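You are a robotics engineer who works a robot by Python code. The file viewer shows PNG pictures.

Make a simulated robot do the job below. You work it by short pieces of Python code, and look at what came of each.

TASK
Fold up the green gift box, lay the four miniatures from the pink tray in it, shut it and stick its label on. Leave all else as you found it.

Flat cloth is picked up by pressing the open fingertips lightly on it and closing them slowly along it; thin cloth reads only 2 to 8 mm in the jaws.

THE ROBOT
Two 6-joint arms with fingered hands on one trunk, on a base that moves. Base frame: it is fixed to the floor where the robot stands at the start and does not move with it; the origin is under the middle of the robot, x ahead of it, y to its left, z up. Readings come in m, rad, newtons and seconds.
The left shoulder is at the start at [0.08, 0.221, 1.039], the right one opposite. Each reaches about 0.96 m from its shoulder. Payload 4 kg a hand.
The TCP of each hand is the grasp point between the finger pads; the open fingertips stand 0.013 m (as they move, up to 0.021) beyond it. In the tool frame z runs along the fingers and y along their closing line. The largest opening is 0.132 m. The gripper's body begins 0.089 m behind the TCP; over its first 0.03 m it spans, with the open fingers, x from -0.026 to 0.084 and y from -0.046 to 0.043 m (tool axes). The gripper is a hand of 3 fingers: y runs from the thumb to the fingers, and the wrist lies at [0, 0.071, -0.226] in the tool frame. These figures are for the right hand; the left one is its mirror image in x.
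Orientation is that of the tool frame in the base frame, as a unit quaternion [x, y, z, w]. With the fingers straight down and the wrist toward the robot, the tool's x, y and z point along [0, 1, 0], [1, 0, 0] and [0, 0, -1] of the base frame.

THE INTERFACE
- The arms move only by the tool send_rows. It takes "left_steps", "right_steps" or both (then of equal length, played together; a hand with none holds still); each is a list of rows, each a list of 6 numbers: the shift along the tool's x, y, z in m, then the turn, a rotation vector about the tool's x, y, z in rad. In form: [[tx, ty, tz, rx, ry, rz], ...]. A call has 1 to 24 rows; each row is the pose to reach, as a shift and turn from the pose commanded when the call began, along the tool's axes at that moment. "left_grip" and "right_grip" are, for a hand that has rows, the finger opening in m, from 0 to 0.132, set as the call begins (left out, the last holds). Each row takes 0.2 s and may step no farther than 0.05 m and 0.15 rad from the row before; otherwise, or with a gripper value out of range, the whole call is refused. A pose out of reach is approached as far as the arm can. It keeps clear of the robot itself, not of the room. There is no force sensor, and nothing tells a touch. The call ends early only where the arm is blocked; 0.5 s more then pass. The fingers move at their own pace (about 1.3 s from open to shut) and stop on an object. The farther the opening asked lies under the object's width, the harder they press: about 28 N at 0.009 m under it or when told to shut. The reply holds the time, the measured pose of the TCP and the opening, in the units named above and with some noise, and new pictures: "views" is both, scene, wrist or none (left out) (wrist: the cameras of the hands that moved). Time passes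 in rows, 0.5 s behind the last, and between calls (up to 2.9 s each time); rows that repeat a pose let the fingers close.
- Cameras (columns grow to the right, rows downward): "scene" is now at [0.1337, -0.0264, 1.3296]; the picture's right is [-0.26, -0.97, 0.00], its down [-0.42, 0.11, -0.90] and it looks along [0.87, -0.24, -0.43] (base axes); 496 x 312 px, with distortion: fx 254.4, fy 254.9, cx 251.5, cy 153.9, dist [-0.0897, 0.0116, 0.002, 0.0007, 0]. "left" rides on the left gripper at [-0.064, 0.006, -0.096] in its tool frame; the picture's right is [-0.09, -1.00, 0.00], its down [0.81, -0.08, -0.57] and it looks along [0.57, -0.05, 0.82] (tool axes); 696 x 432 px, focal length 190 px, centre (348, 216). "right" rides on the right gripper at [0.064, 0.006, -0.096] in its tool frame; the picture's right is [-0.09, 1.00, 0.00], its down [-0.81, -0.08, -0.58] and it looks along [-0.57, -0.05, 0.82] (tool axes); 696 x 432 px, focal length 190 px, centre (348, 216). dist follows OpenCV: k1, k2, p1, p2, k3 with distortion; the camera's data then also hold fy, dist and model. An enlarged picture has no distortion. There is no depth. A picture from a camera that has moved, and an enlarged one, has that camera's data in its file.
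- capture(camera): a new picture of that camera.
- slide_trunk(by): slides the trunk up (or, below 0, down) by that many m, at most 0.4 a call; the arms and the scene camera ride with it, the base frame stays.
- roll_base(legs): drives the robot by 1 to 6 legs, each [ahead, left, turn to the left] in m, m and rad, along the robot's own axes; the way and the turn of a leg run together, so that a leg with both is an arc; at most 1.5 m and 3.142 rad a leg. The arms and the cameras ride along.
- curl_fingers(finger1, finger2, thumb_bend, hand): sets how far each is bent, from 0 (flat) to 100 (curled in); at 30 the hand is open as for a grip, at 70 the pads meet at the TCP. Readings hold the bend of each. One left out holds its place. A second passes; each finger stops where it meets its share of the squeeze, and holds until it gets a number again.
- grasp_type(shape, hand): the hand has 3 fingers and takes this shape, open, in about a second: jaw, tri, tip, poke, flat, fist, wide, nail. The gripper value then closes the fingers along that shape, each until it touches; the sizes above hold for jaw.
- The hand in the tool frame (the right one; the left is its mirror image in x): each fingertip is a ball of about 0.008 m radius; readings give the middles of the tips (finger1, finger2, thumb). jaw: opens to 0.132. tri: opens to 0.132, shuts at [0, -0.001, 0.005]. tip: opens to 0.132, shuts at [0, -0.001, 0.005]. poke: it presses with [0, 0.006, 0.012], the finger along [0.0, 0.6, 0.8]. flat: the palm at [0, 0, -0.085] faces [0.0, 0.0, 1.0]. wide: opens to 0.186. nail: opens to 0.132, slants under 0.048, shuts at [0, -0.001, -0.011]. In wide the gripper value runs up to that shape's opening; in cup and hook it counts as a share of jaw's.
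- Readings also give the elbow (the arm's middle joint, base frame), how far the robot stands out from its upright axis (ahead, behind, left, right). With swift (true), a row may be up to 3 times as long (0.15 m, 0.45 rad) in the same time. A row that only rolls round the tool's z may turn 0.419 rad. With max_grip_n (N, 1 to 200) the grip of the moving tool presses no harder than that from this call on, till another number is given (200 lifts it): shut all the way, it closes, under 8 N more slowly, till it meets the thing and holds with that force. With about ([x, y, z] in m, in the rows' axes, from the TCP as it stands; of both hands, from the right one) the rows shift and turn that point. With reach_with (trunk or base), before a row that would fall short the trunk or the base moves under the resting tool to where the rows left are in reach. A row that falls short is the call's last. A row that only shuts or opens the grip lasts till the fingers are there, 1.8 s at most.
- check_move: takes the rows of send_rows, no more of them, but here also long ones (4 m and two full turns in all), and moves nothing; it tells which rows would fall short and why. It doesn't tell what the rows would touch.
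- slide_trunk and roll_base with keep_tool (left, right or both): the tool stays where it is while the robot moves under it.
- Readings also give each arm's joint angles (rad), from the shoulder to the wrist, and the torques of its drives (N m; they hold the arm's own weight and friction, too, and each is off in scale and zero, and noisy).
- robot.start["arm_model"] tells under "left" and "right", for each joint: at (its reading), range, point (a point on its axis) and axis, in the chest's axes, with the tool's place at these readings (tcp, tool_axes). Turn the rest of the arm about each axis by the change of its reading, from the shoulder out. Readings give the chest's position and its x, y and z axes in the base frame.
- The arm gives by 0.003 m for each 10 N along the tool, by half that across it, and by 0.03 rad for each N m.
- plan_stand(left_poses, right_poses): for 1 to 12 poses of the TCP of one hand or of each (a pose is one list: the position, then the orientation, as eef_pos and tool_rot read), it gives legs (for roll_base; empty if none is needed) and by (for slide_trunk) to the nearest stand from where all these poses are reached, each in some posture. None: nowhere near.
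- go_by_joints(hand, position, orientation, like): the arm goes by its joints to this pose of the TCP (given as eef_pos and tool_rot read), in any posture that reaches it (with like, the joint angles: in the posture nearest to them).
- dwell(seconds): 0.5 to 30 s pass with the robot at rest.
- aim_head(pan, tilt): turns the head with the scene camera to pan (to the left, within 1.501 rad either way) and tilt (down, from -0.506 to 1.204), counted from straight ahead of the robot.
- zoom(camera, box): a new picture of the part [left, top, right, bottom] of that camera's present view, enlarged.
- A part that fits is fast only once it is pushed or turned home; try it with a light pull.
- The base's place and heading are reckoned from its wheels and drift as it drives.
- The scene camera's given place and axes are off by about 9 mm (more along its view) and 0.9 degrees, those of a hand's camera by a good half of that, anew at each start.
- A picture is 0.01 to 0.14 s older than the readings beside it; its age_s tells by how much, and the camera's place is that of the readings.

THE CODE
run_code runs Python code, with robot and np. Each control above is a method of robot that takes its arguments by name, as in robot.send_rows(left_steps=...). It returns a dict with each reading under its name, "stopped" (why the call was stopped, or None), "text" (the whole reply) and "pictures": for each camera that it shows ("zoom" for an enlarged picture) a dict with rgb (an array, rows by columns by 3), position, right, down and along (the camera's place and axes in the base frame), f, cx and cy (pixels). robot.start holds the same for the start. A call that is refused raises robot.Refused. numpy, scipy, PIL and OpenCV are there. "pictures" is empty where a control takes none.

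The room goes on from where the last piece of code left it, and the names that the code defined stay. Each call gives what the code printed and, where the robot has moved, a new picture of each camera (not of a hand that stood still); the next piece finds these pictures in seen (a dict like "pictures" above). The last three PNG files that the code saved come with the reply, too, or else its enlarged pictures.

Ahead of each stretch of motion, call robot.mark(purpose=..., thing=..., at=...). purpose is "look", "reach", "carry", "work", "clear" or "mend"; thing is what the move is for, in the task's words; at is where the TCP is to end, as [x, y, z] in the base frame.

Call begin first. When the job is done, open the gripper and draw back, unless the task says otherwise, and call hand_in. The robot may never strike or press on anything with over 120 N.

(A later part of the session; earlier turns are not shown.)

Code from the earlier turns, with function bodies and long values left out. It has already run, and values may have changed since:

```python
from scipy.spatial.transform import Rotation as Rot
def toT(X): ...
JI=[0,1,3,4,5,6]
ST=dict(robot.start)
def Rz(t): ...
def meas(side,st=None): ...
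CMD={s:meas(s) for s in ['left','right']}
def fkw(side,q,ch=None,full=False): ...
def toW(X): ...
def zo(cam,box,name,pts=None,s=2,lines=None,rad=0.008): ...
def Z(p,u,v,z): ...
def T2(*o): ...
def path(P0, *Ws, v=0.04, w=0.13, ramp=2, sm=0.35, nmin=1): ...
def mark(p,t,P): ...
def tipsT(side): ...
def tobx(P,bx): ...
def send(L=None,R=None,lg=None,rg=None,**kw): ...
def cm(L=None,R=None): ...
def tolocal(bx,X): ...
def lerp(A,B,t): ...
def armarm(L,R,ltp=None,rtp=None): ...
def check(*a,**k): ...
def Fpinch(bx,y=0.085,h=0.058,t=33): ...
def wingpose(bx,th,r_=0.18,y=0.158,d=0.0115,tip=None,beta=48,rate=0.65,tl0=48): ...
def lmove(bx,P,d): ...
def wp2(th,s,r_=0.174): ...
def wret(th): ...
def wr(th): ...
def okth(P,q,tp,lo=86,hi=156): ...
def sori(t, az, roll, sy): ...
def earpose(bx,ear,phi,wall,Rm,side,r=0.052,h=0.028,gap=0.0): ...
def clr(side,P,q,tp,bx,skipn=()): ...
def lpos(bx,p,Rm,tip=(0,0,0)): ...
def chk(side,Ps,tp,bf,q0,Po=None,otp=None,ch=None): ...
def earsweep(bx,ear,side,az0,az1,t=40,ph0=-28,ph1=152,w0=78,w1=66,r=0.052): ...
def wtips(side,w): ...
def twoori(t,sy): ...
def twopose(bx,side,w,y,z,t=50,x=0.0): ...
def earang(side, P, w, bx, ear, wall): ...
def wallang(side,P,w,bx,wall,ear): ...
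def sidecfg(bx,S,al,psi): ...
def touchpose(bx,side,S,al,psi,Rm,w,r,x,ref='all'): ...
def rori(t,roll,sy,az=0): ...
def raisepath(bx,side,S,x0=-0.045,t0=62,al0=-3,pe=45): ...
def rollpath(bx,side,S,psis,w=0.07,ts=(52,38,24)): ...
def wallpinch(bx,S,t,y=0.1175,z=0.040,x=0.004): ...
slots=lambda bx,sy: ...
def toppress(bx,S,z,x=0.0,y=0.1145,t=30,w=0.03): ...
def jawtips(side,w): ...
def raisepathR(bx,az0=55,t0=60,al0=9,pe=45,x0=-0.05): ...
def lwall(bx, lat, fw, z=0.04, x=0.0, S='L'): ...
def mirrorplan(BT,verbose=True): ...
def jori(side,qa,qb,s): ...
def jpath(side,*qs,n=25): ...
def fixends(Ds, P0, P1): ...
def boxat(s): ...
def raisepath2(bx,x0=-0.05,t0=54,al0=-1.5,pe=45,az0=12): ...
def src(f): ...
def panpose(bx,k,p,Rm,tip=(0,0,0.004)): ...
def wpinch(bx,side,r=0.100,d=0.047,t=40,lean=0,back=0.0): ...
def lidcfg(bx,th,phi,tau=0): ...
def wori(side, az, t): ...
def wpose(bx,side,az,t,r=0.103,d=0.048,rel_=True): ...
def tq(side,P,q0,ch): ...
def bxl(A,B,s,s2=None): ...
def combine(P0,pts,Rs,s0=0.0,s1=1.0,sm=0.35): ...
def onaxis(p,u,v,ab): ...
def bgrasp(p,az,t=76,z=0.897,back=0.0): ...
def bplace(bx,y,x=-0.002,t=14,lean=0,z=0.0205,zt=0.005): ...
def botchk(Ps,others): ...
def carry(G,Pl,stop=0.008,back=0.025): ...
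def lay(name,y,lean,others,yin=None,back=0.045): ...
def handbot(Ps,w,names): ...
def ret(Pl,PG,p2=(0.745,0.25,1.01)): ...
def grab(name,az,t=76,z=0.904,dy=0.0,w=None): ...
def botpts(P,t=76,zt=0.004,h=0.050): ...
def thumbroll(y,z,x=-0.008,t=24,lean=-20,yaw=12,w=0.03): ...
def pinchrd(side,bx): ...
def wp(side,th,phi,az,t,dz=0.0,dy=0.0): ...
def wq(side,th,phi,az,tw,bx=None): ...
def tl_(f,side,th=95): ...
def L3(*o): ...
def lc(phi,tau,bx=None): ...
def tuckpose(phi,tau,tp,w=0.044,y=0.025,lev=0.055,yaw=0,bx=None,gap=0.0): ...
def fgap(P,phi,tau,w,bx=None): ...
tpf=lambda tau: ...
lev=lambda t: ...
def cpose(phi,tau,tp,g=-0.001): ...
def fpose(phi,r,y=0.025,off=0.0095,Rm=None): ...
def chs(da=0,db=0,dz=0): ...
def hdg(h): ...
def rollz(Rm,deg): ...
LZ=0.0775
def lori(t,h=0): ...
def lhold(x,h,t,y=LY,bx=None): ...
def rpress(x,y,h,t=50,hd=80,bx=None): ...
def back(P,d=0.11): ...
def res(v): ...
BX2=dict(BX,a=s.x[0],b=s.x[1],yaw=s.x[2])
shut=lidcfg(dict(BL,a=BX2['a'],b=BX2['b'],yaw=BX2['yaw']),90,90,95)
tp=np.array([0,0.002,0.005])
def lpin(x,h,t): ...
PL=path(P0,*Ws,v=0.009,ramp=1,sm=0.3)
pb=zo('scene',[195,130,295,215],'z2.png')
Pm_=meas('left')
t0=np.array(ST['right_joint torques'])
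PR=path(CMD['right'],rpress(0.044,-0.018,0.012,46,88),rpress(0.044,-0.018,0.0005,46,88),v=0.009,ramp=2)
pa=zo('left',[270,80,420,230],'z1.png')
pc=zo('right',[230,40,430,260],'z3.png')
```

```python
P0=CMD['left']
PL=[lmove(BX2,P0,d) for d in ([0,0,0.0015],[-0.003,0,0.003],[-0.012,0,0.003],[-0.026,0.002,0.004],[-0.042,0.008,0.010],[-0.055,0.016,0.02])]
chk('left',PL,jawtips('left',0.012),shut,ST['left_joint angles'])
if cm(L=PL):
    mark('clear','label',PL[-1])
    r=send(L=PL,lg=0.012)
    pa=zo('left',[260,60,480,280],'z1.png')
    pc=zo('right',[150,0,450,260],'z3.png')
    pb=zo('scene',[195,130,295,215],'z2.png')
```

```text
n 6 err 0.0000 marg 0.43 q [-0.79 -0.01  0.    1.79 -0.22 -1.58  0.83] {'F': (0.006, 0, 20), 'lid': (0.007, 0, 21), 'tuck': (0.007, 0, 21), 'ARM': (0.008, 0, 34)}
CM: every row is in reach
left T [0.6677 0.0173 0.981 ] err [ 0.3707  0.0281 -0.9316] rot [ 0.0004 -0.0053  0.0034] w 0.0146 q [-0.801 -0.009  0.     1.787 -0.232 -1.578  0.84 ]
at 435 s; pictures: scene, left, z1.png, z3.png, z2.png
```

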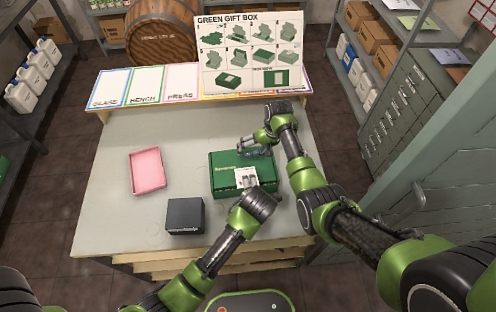

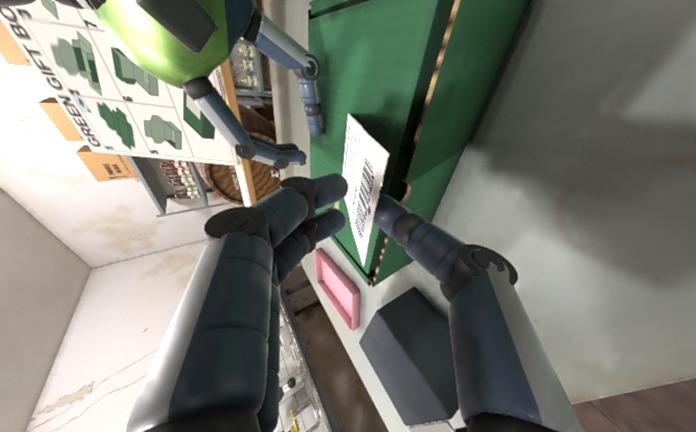

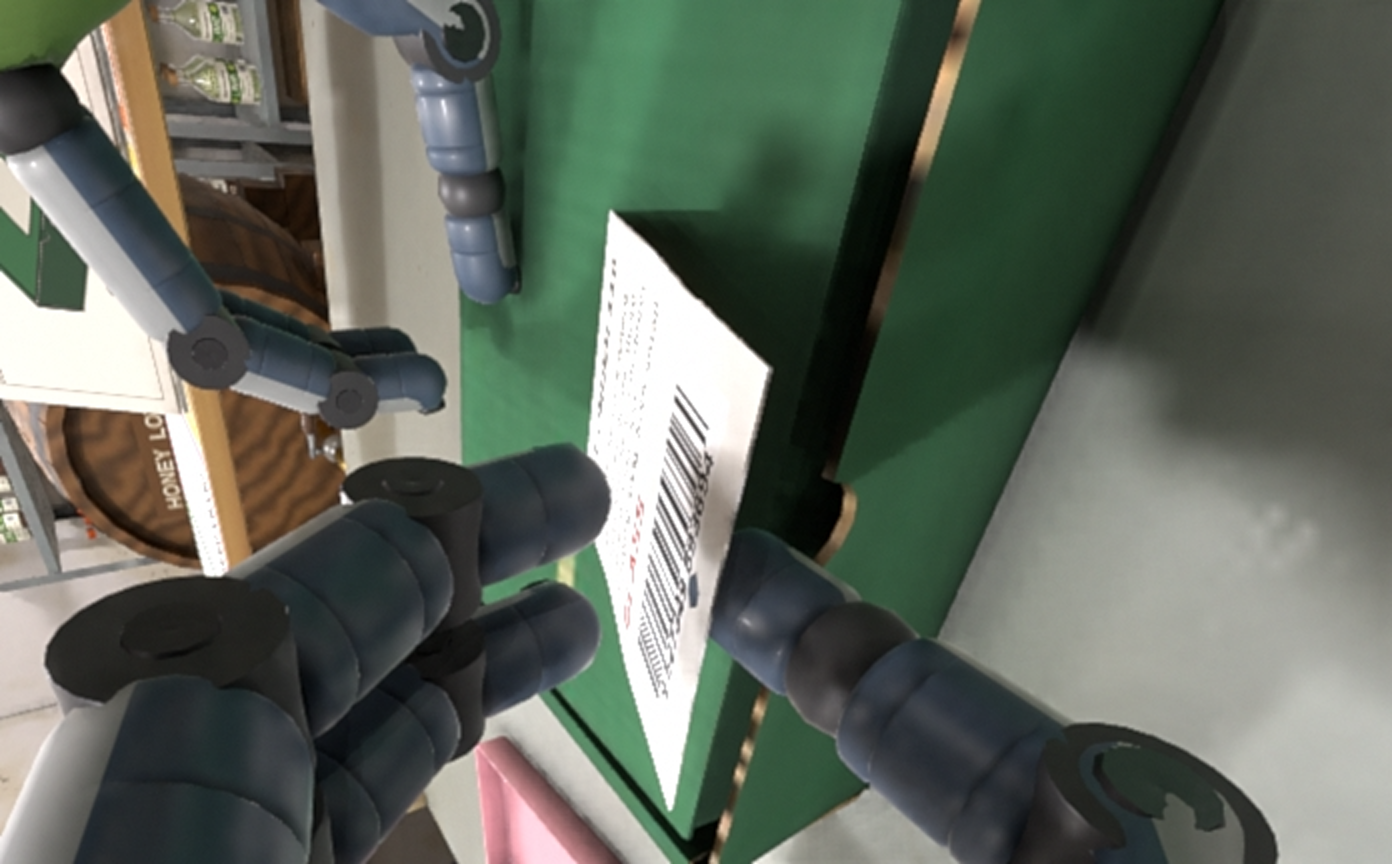

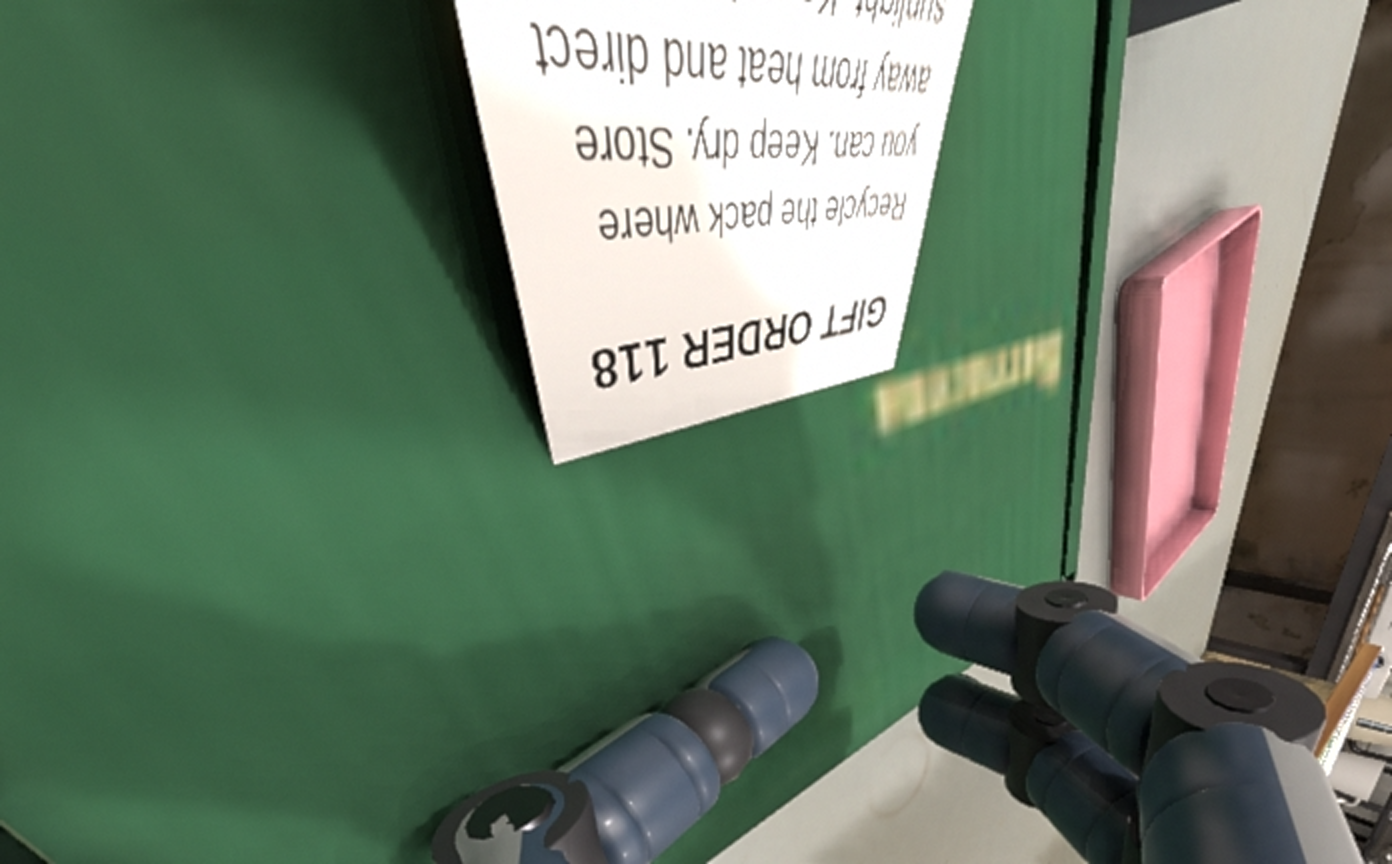

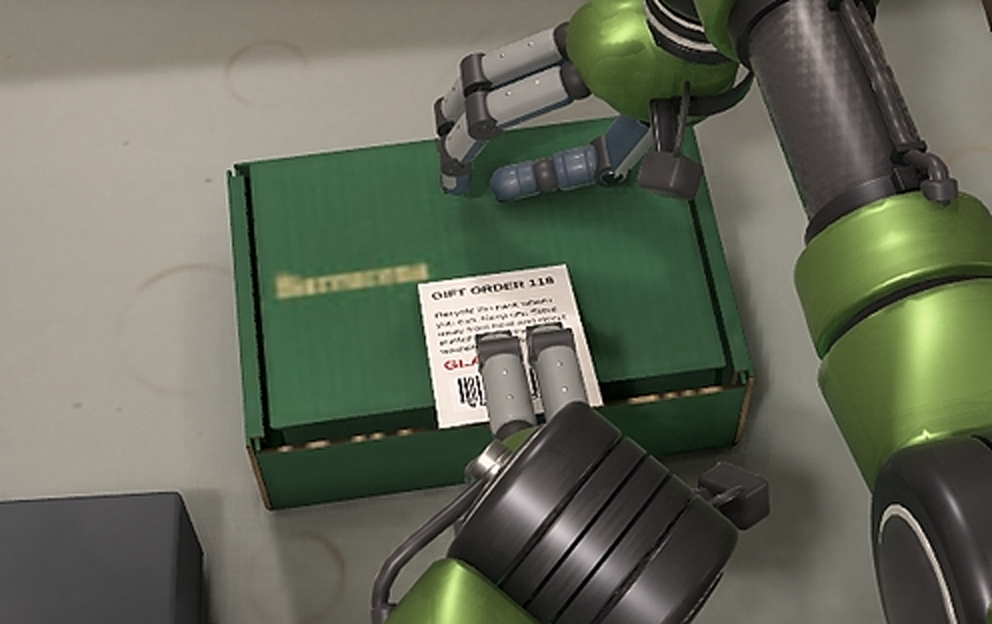

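```python
pe=zo('left',[290,105,350,150],'z0.png')
PR=path(CMD['right'],rpress(0.045,-0.04,0.02,46,88),rpress(0.045,-0.10,0.04,46,88),v=0.022,ramp=1)
print(len(PR))
mark('mend','label',CMD['left'])
r=send(L=[CMD['left']]*len(PR),R=PR,lg=0.0)
print(ST['left_fingertips'])
pa=zo('left',[280,70,460,270],'z1.png')
pc=zo('right',[200,0,500,220],'z3.png')
```

```text
6
left T [0.6678 0.0168 0.981 ] err [ 0.4993 -0.4551 -0.9316] rot [ 0.0004 -0.0053  0.0034] w 0.0055 q [-0.801 -0.009  0.     1.789 -0.232 -1.578  0.84 ]
right T [ 0.8154 -0.0608  0.9962] err [ 0.8489 -1.4495  0.8571] rot [ 0.0003  0.002  -0.0023] w 0.0201 q [ 0.016  0.531  0.     1.162  0.105 -1.698 -1.599]
[[-0.0116, 0.0027, 0.0026], [0.0119, 0.003, 0.0034], [0.0001, -0.0085, 0.0015]]
at 437 s; pictures: scene, right, left, z0.png, z1.png, z3.png
```

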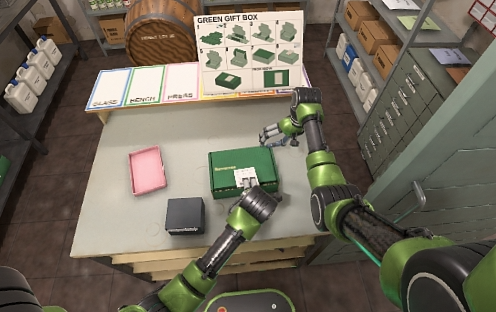

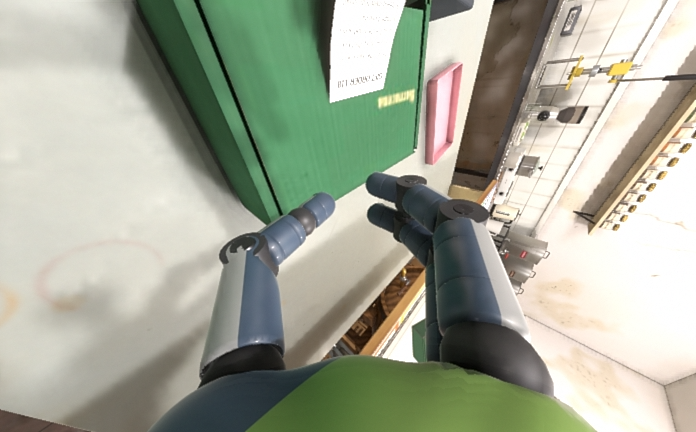

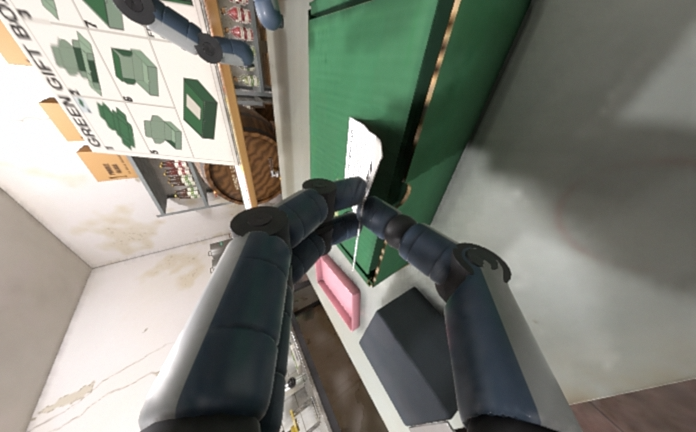

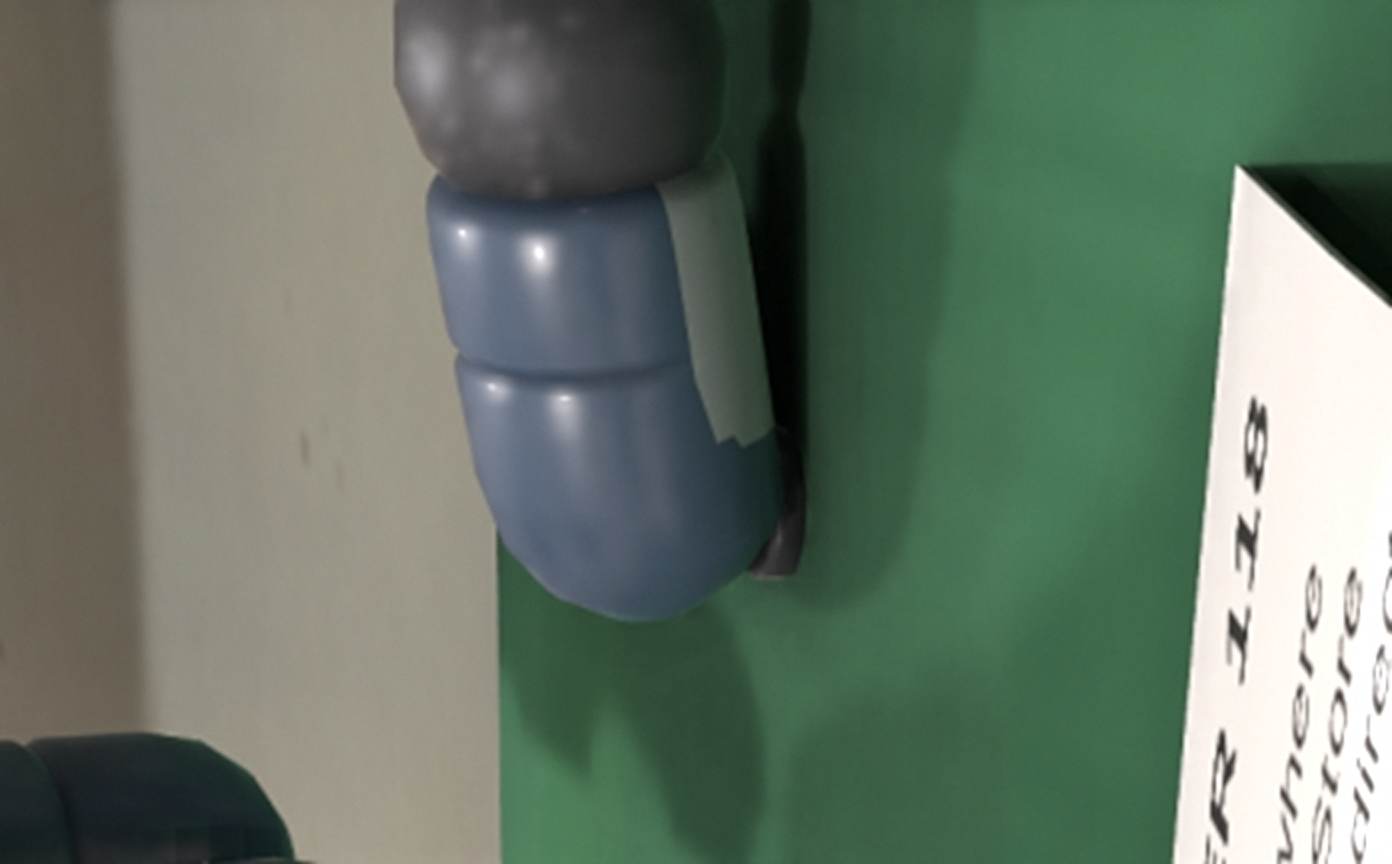

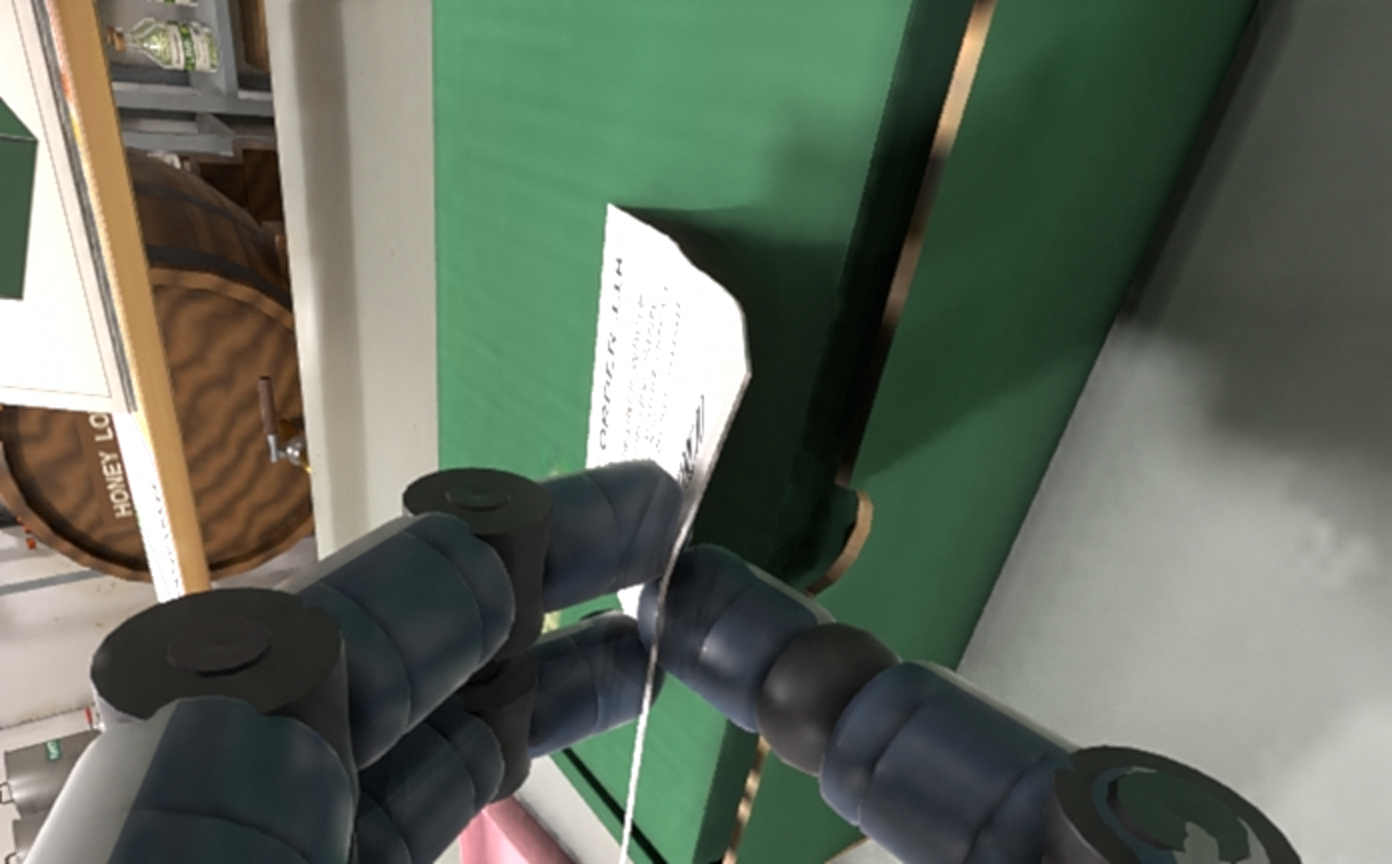

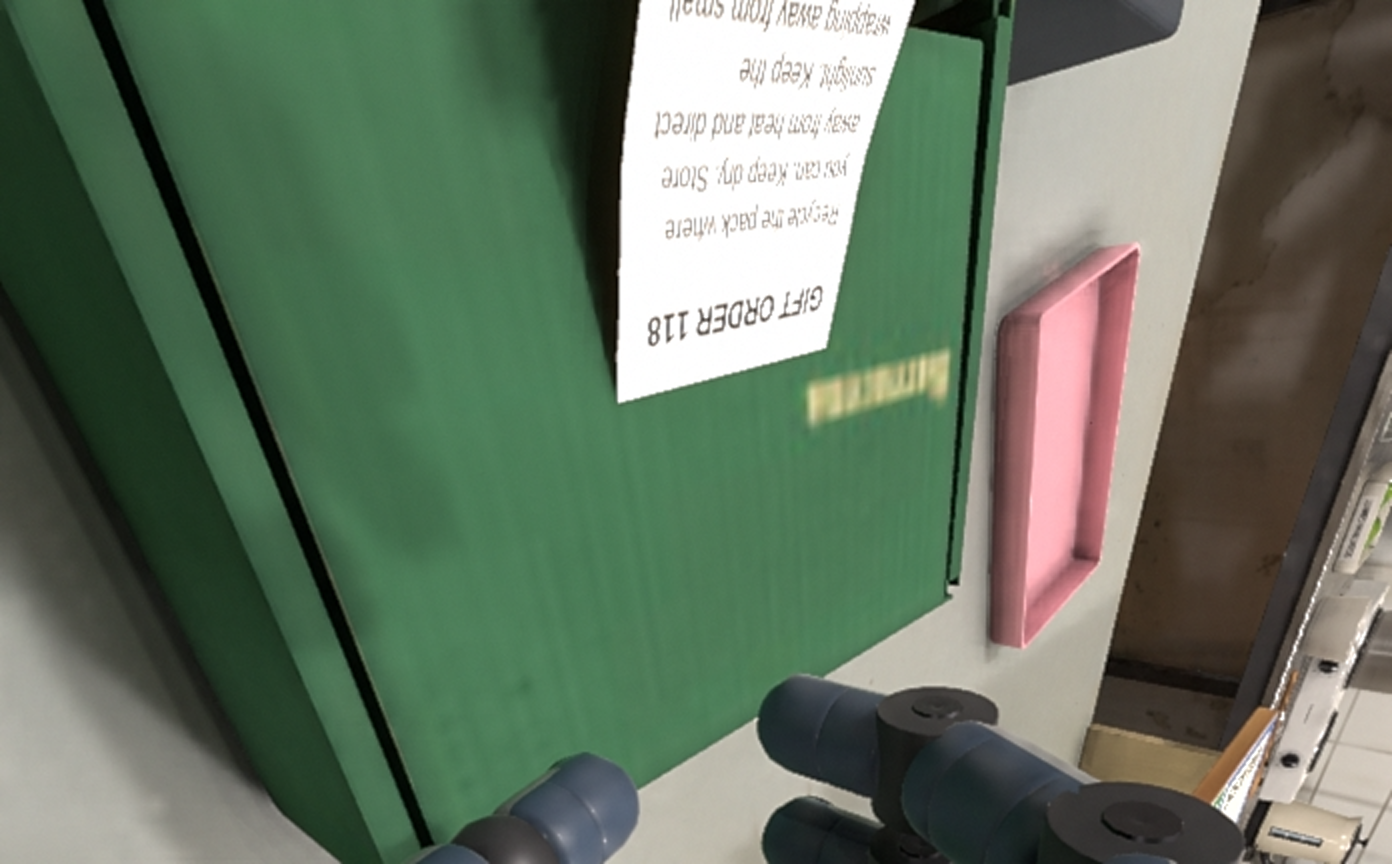

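```python
pb=zo('scene',[195,130,295,215],'z2.png')
pa1=zo('left',[330,200,400,290],'z4.png')
X,e=T2((pa,609,204),(pc,618,403));print('fr',tolocal(BX2,X).round(4),e)
for z in (0.076,0.078): print('fl',tolocal(BX2,Z(pc,826,347,BX2['z']+z)).round(4),'fr',tolocal(BX2,Z(pc,618,403,BX2['z']+z)).round(4))
tp=np.array([0,-0.003,0.0025]);Pm_=meas('left');print('pinch',tolocal(BX2,toT(Pm_[0]+Pm_[1]@tp)))
```

```text
fr [-0.0022 -0.0392  0.074 ] [0.0002 0.0002]
fl [-0.004  0.035  0.076] fr [-0.0023 -0.0407  0.076 ]
fl [-0.0042  0.0322  0.078 ] fr [-0.0025 -0.0424  0.078 ]
pinch [-0.0964 -0.0053  0.1237]
at 437 s; pictures: z2.png, z4.png
```

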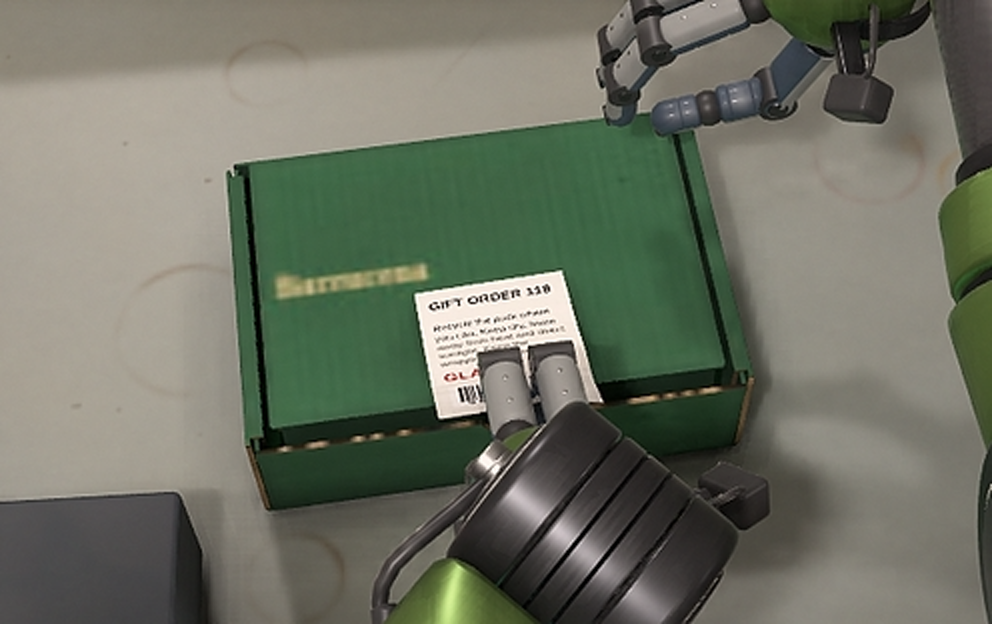

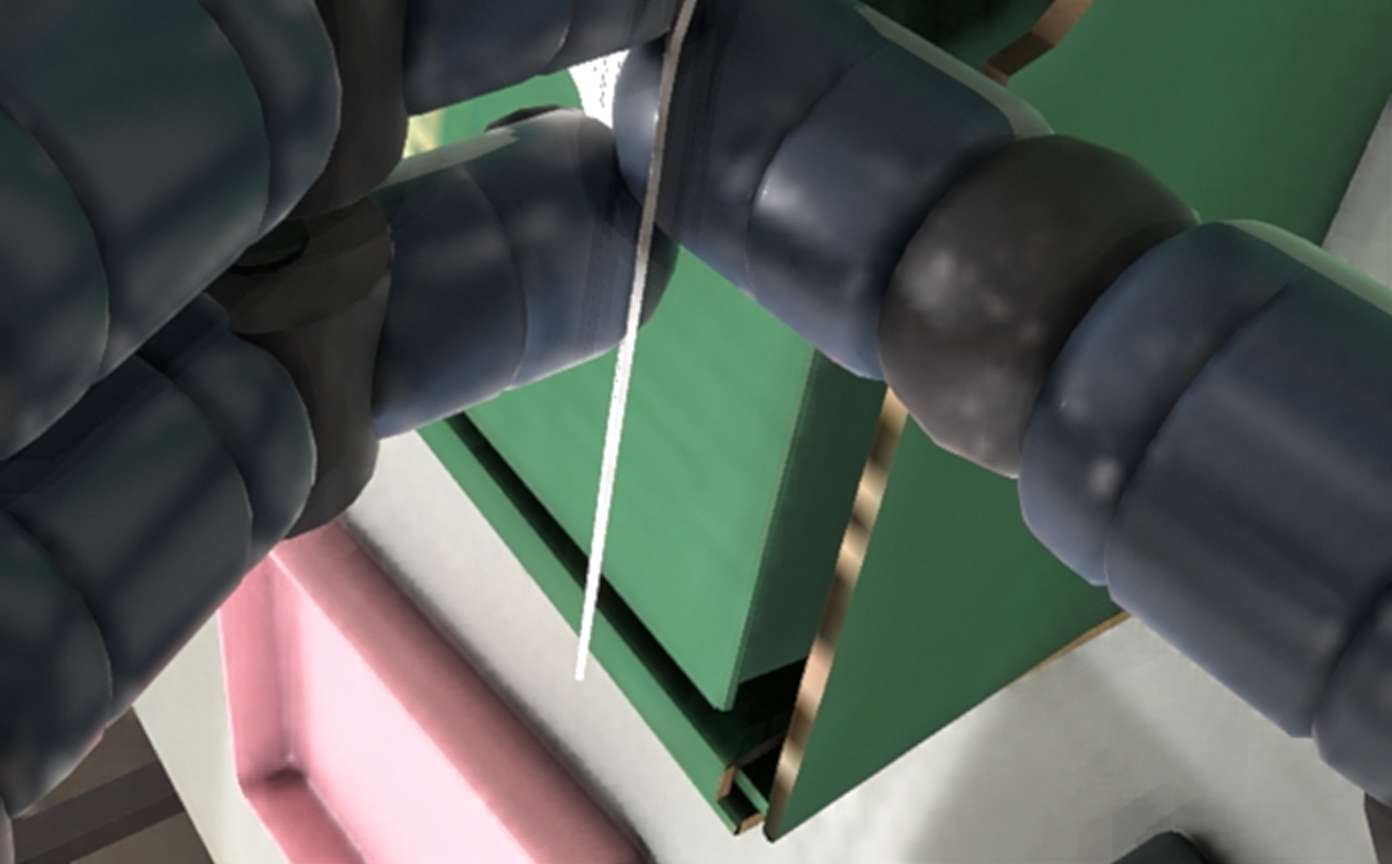

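```python
X,e=T2((pa1,580,680),(pb,439,418));print('nl',tolocal(BX2,X).round(4),e)
P0=CMD['left'];p0=tolocal(BX2,toT(P0[0]+P0[1]@tp));print(p0)
Rbase=Rz(np.radians(-1.0))@P0[1]
def lpin(x,y,h,t):
    Rm=Rbase@Rot.from_rotvec([np.radians(57-t),0,0]).as_matrix()
    X=Rz(BX2['yaw'])@np.array([x,y,LZ+h])+[BX2['a'],BX2['b'],BX2['z']]
    return (toW(X)-Rm@tp,Rm)
print(np.degrees(np.arccos(-lpin(0,0,0,60)[1][2,2])))
yp=-0.021;xf=0.0615;Lc=0.102
Ws=[lpin(-0.080,-0.005,0.069,59),lpin(-0.062,-0.008,0.088,61),lpin(-0.02,yp+0.001,0.088,61),lpin(-0.0105,yp,0.079,60),lpin(-0.0105,yp,0.072,60)]+[lpin(xf-np.sqrt(Lc**2-h**2),yp,h,t) for h,t in ((0.062,59),(0.052,58),(0.042,57),(0.029,57))]
PL=path(P0,*Ws,v=0.012,ramp=1,sm=0.3)
Prh=rpress(0.047,-0.03,0.025,46,95)
n=len(PL);PR=[lerp(CMD['right'],Prh,(0.5-0.5*np.cos(np.pi*np.clip((i+1-(n-6))/6,0,1)))) for i in range(n)]
print(n,[tolocal(BX2,toT(P[0]+P[1]@tp)).round(3) for P in PL])
chk('left',PL,ST['left_fingertips'],shut,ST['left_joint angles'],Po=PR[-1])
chk('left',PL,ST['left_fingertips'],shut,ST['left_joint angles'])
chk('right',PR+[rpress(0.047,y,-0.004,46,95) for y in (-0.045,-0.018,0.0,0.01)],ST['right_fingertips'],shut,ST['right_joint angles'],Po=PL[-1])
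ok=cm(L=PL,R=PR)
```

```text
nl [-0.1071  0.0339  0.1317] [0.0003 0.0003]
[-0.0969 -0.0048  0.1247]
60.12057651282998
15 [array([-0.093, -0.005,  0.129]), array([-0.086, -0.005,  0.139]), array([-0.078, -0.005,  0.148]), array([-0.07 , -0.007,  0.157]), array([-0.061, -0.008,  0.164]), array([-0.05 , -0.011,  0.165]), array([-0.039, -0.015,  0.165]), array([-0.027, -0.018,  0.165]), array([-0.016, -0.02 ,  0.162]), array([-0.011, -0.021,  0.153]), array([-0.017, -0.021,  0.143]), array([-0.024, -0.021,  0.133]), array([-0.03 , -0.021,  0.123]), array([-0.034, -0.021,  0.112]), array([-0.036, -0.021,  0.107])]
n 15 err 0.0000 marg 0.41 q [-0.71  0.13  0.    1.58 -0.2  -1.49  0.75] {'F': (0.007, 14, 19), 'lid': (0.011, 14, 20), 'tuck': (0.011, 14, 20), 'ARM': (0.012, 9, 34)}
n 15 err 0.0000 marg 0.41 q [-0.71  0.13  0.    1.58 -0.2  -1.49  0.75] {'F': (0.007, 14, 19), 'lid': (0.011, 14, 20), 'tuck': (0.011, 14, 20), 'ARM': (0.04, 9, 7)}
n 19 err 0.0000 marg 0.31 q [-0.18  0.6   0.    0.91  0.1  -1.51 -1.55] {'eBR': (0.017, 15, 19), 'lid': (-0.006, 18, 23), 'wR': (0.009, 15, 19), 'R': (0.015, 15, 19), 'Rs': (0.009, 15, 19), 'Ri': (0.009, 15, 19), 'ARM': (-0.001, 18, 42)}
CM: every row is in reach
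at 437 s; pictures: scene
```

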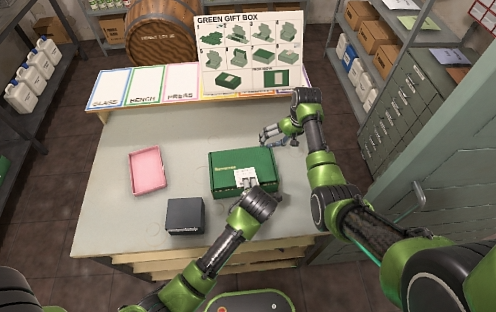

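```python
mark('mend','label',PL[-1])
r=send(L=PL,R=PR)
pa=zo('left',[260,60,480,280],'z1.png')
pb=zo('scene',[195,130,295,215],'z2.png')
pc=zo('right',[230,40,430,260],'z3.png')
Pm_=meas('left');print('pinch',tolocal(BX2,toT(Pm_[0]+Pm_[1]@tp)),[tolocal(BX2,t).round(4) for t in tipsT('right')],ST['right_joint torques'])
```

```text
left T [0.7285 0.005  0.9638] err [-0.2178  0.3601  0.0265] rot [ 0.0041 -0.0064  0.0019] w 0.0055 q [-0.714  0.122  0.     1.585 -0.213 -1.489  0.754]
right T [0.8124 0.0114 0.9788] err [ 0.9776  0.8905 -1.5429] rot [-0.0001  0.0017 -0.0003] w 0.0201 q [-0.11   0.574  0.     1.044  0.105 -1.62  -1.602]
pinch [-0.0365 -0.0206  0.1065] [array([ 0.0335, -0.0041,  0.1348]), array([ 0.0572, -0.0019,  0.1346]), array([ 0.0474, -0.0297,  0.1093])] [-0.03, 17.13, -0.07, 7.88, 0.16, 0.05, 0.11]
at 441 s; pictures: scene, right, left, z1.png, z2.png, z3.png
```

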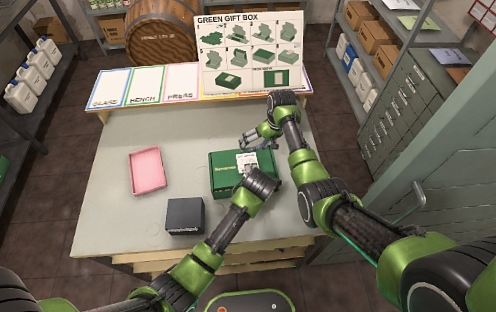

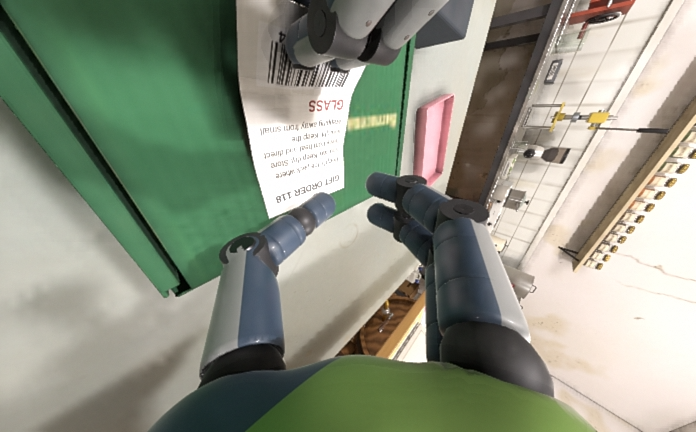

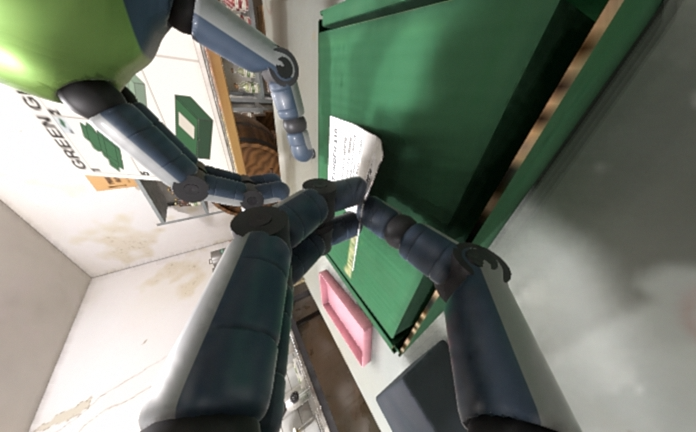

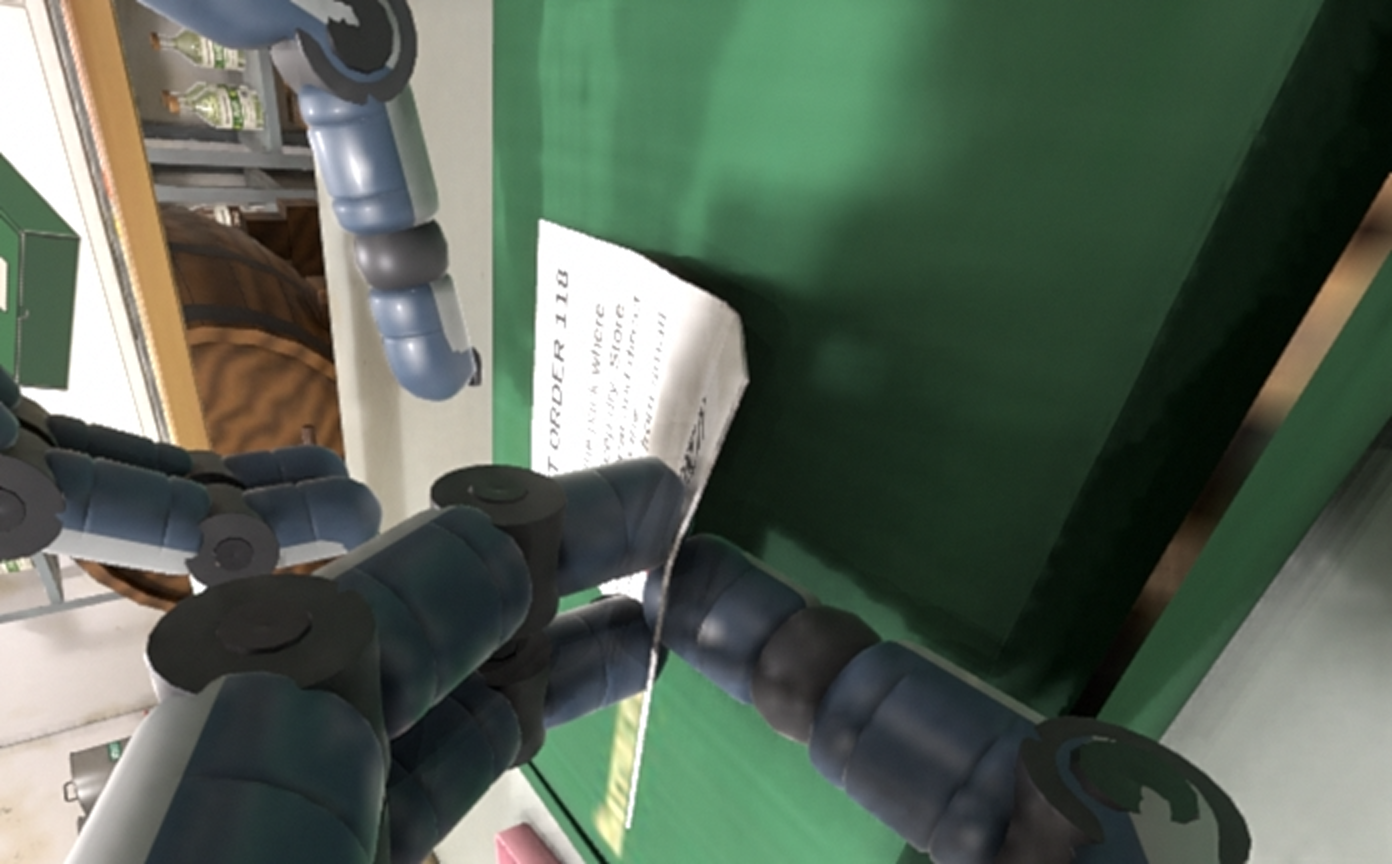

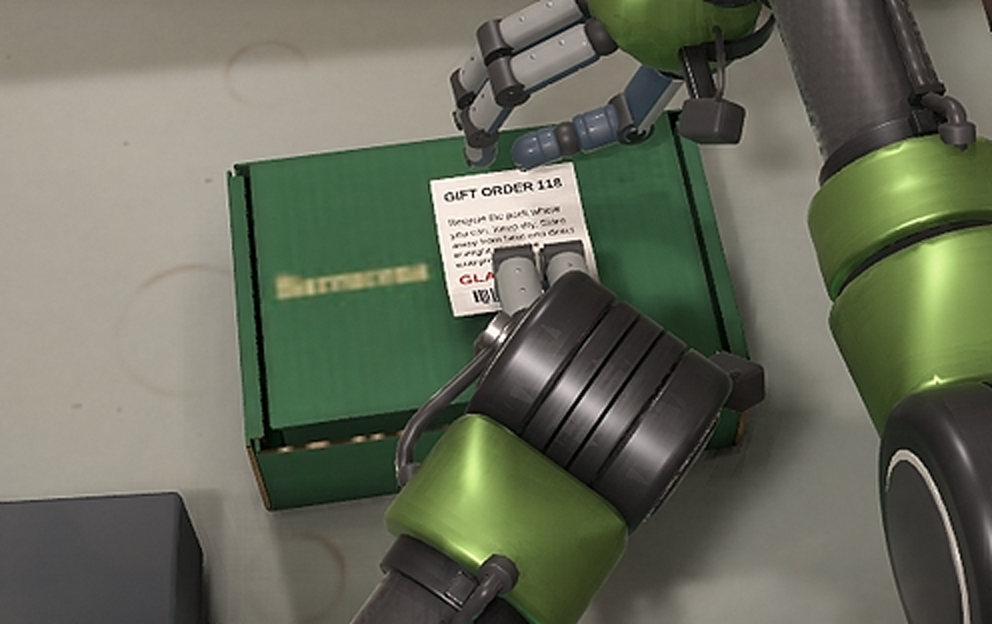

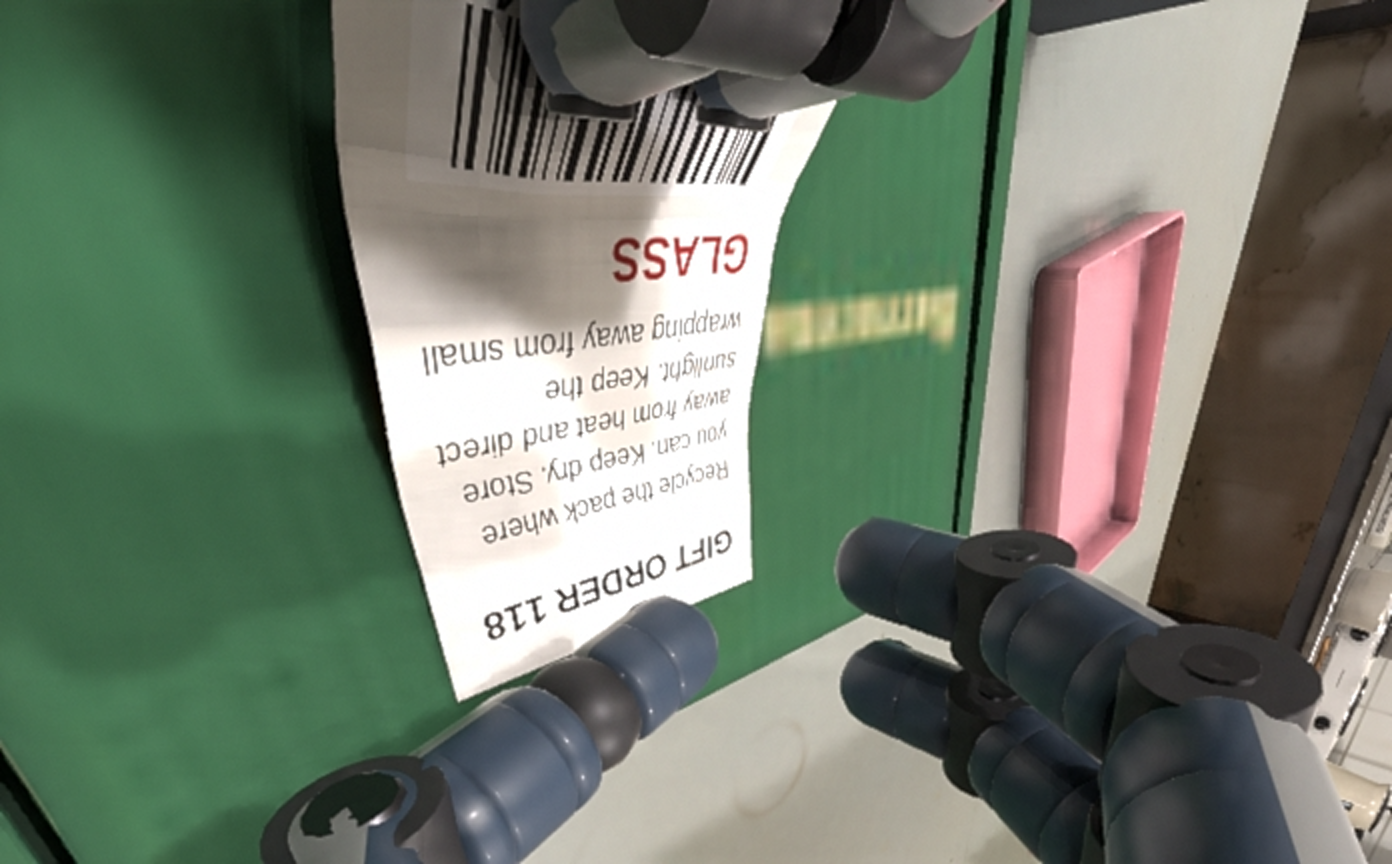

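```python
t0=np.array(ST['right_joint torques'])
PR=path(CMD['right'],rpress(0.044,-0.018,0.008,46,95),rpress(0.044,-0.018,-0.005,46,95),v=0.008,ramp=2)
chk('right',PR,ST['right_fingertips'],shut,ST['right_joint angles'])
mark('work','press the label on',PR[-1])
r=send(R=PR)
def force(side,t0):
    q=ST[side+'_joint angles'];p,R,pts,axs=fkw(side,q,None,True);J=np.array([np.cross(axs[i],p-pts[i]) for i in JI]);d=(np.array(ST[side+'_joint torques'])-t0)[JI]
    return toT(np.linalg.lstsq(J,d,rcond=None)[0]).round(1),d.round(2)
print([tolocal(BX2,t).round(4) for t in tipsT('right')],ST['right_fingertips'],force('right',t0))
pa=zo('left',[270,80,420,230],'z1.png')
pc=zo('right',[230,40,430,260],'z3.png')
```

```text
n 7 err 0.0000 marg 0.39 q [-0.13  0.58  0.    0.95  0.1  -1.53 -1.59] {'lid': (-0.007, 6, 23), 'ARM': (0.012, 5, 42)}
right T [0.8107 0.0219 0.9526] err [ 3.0126 -0.4915  2.2571] rot [-0.0021 -0.0008  0.0007] w 0.0192 q [-0.129  0.578  0.     0.958  0.101 -1.534 -1.592]
[array([0.0324, 0.0064, 0.1086]), array([0.0561, 0.0086, 0.1084]), array([ 0.047 , -0.0167,  0.0863])] [[0.0123, 0.0178, 0.0049], [-0.0115, 0.0178, 0.0051], [-0.0002, -0.0151, 0.003]] (array([ 1.3,  1.7, -8.2]), array([-0.62, -3.65, -3.02, -0.35,  0.24,  0.08]))
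at 443 s; pictures: scene, right, z1.png, z3.png
```

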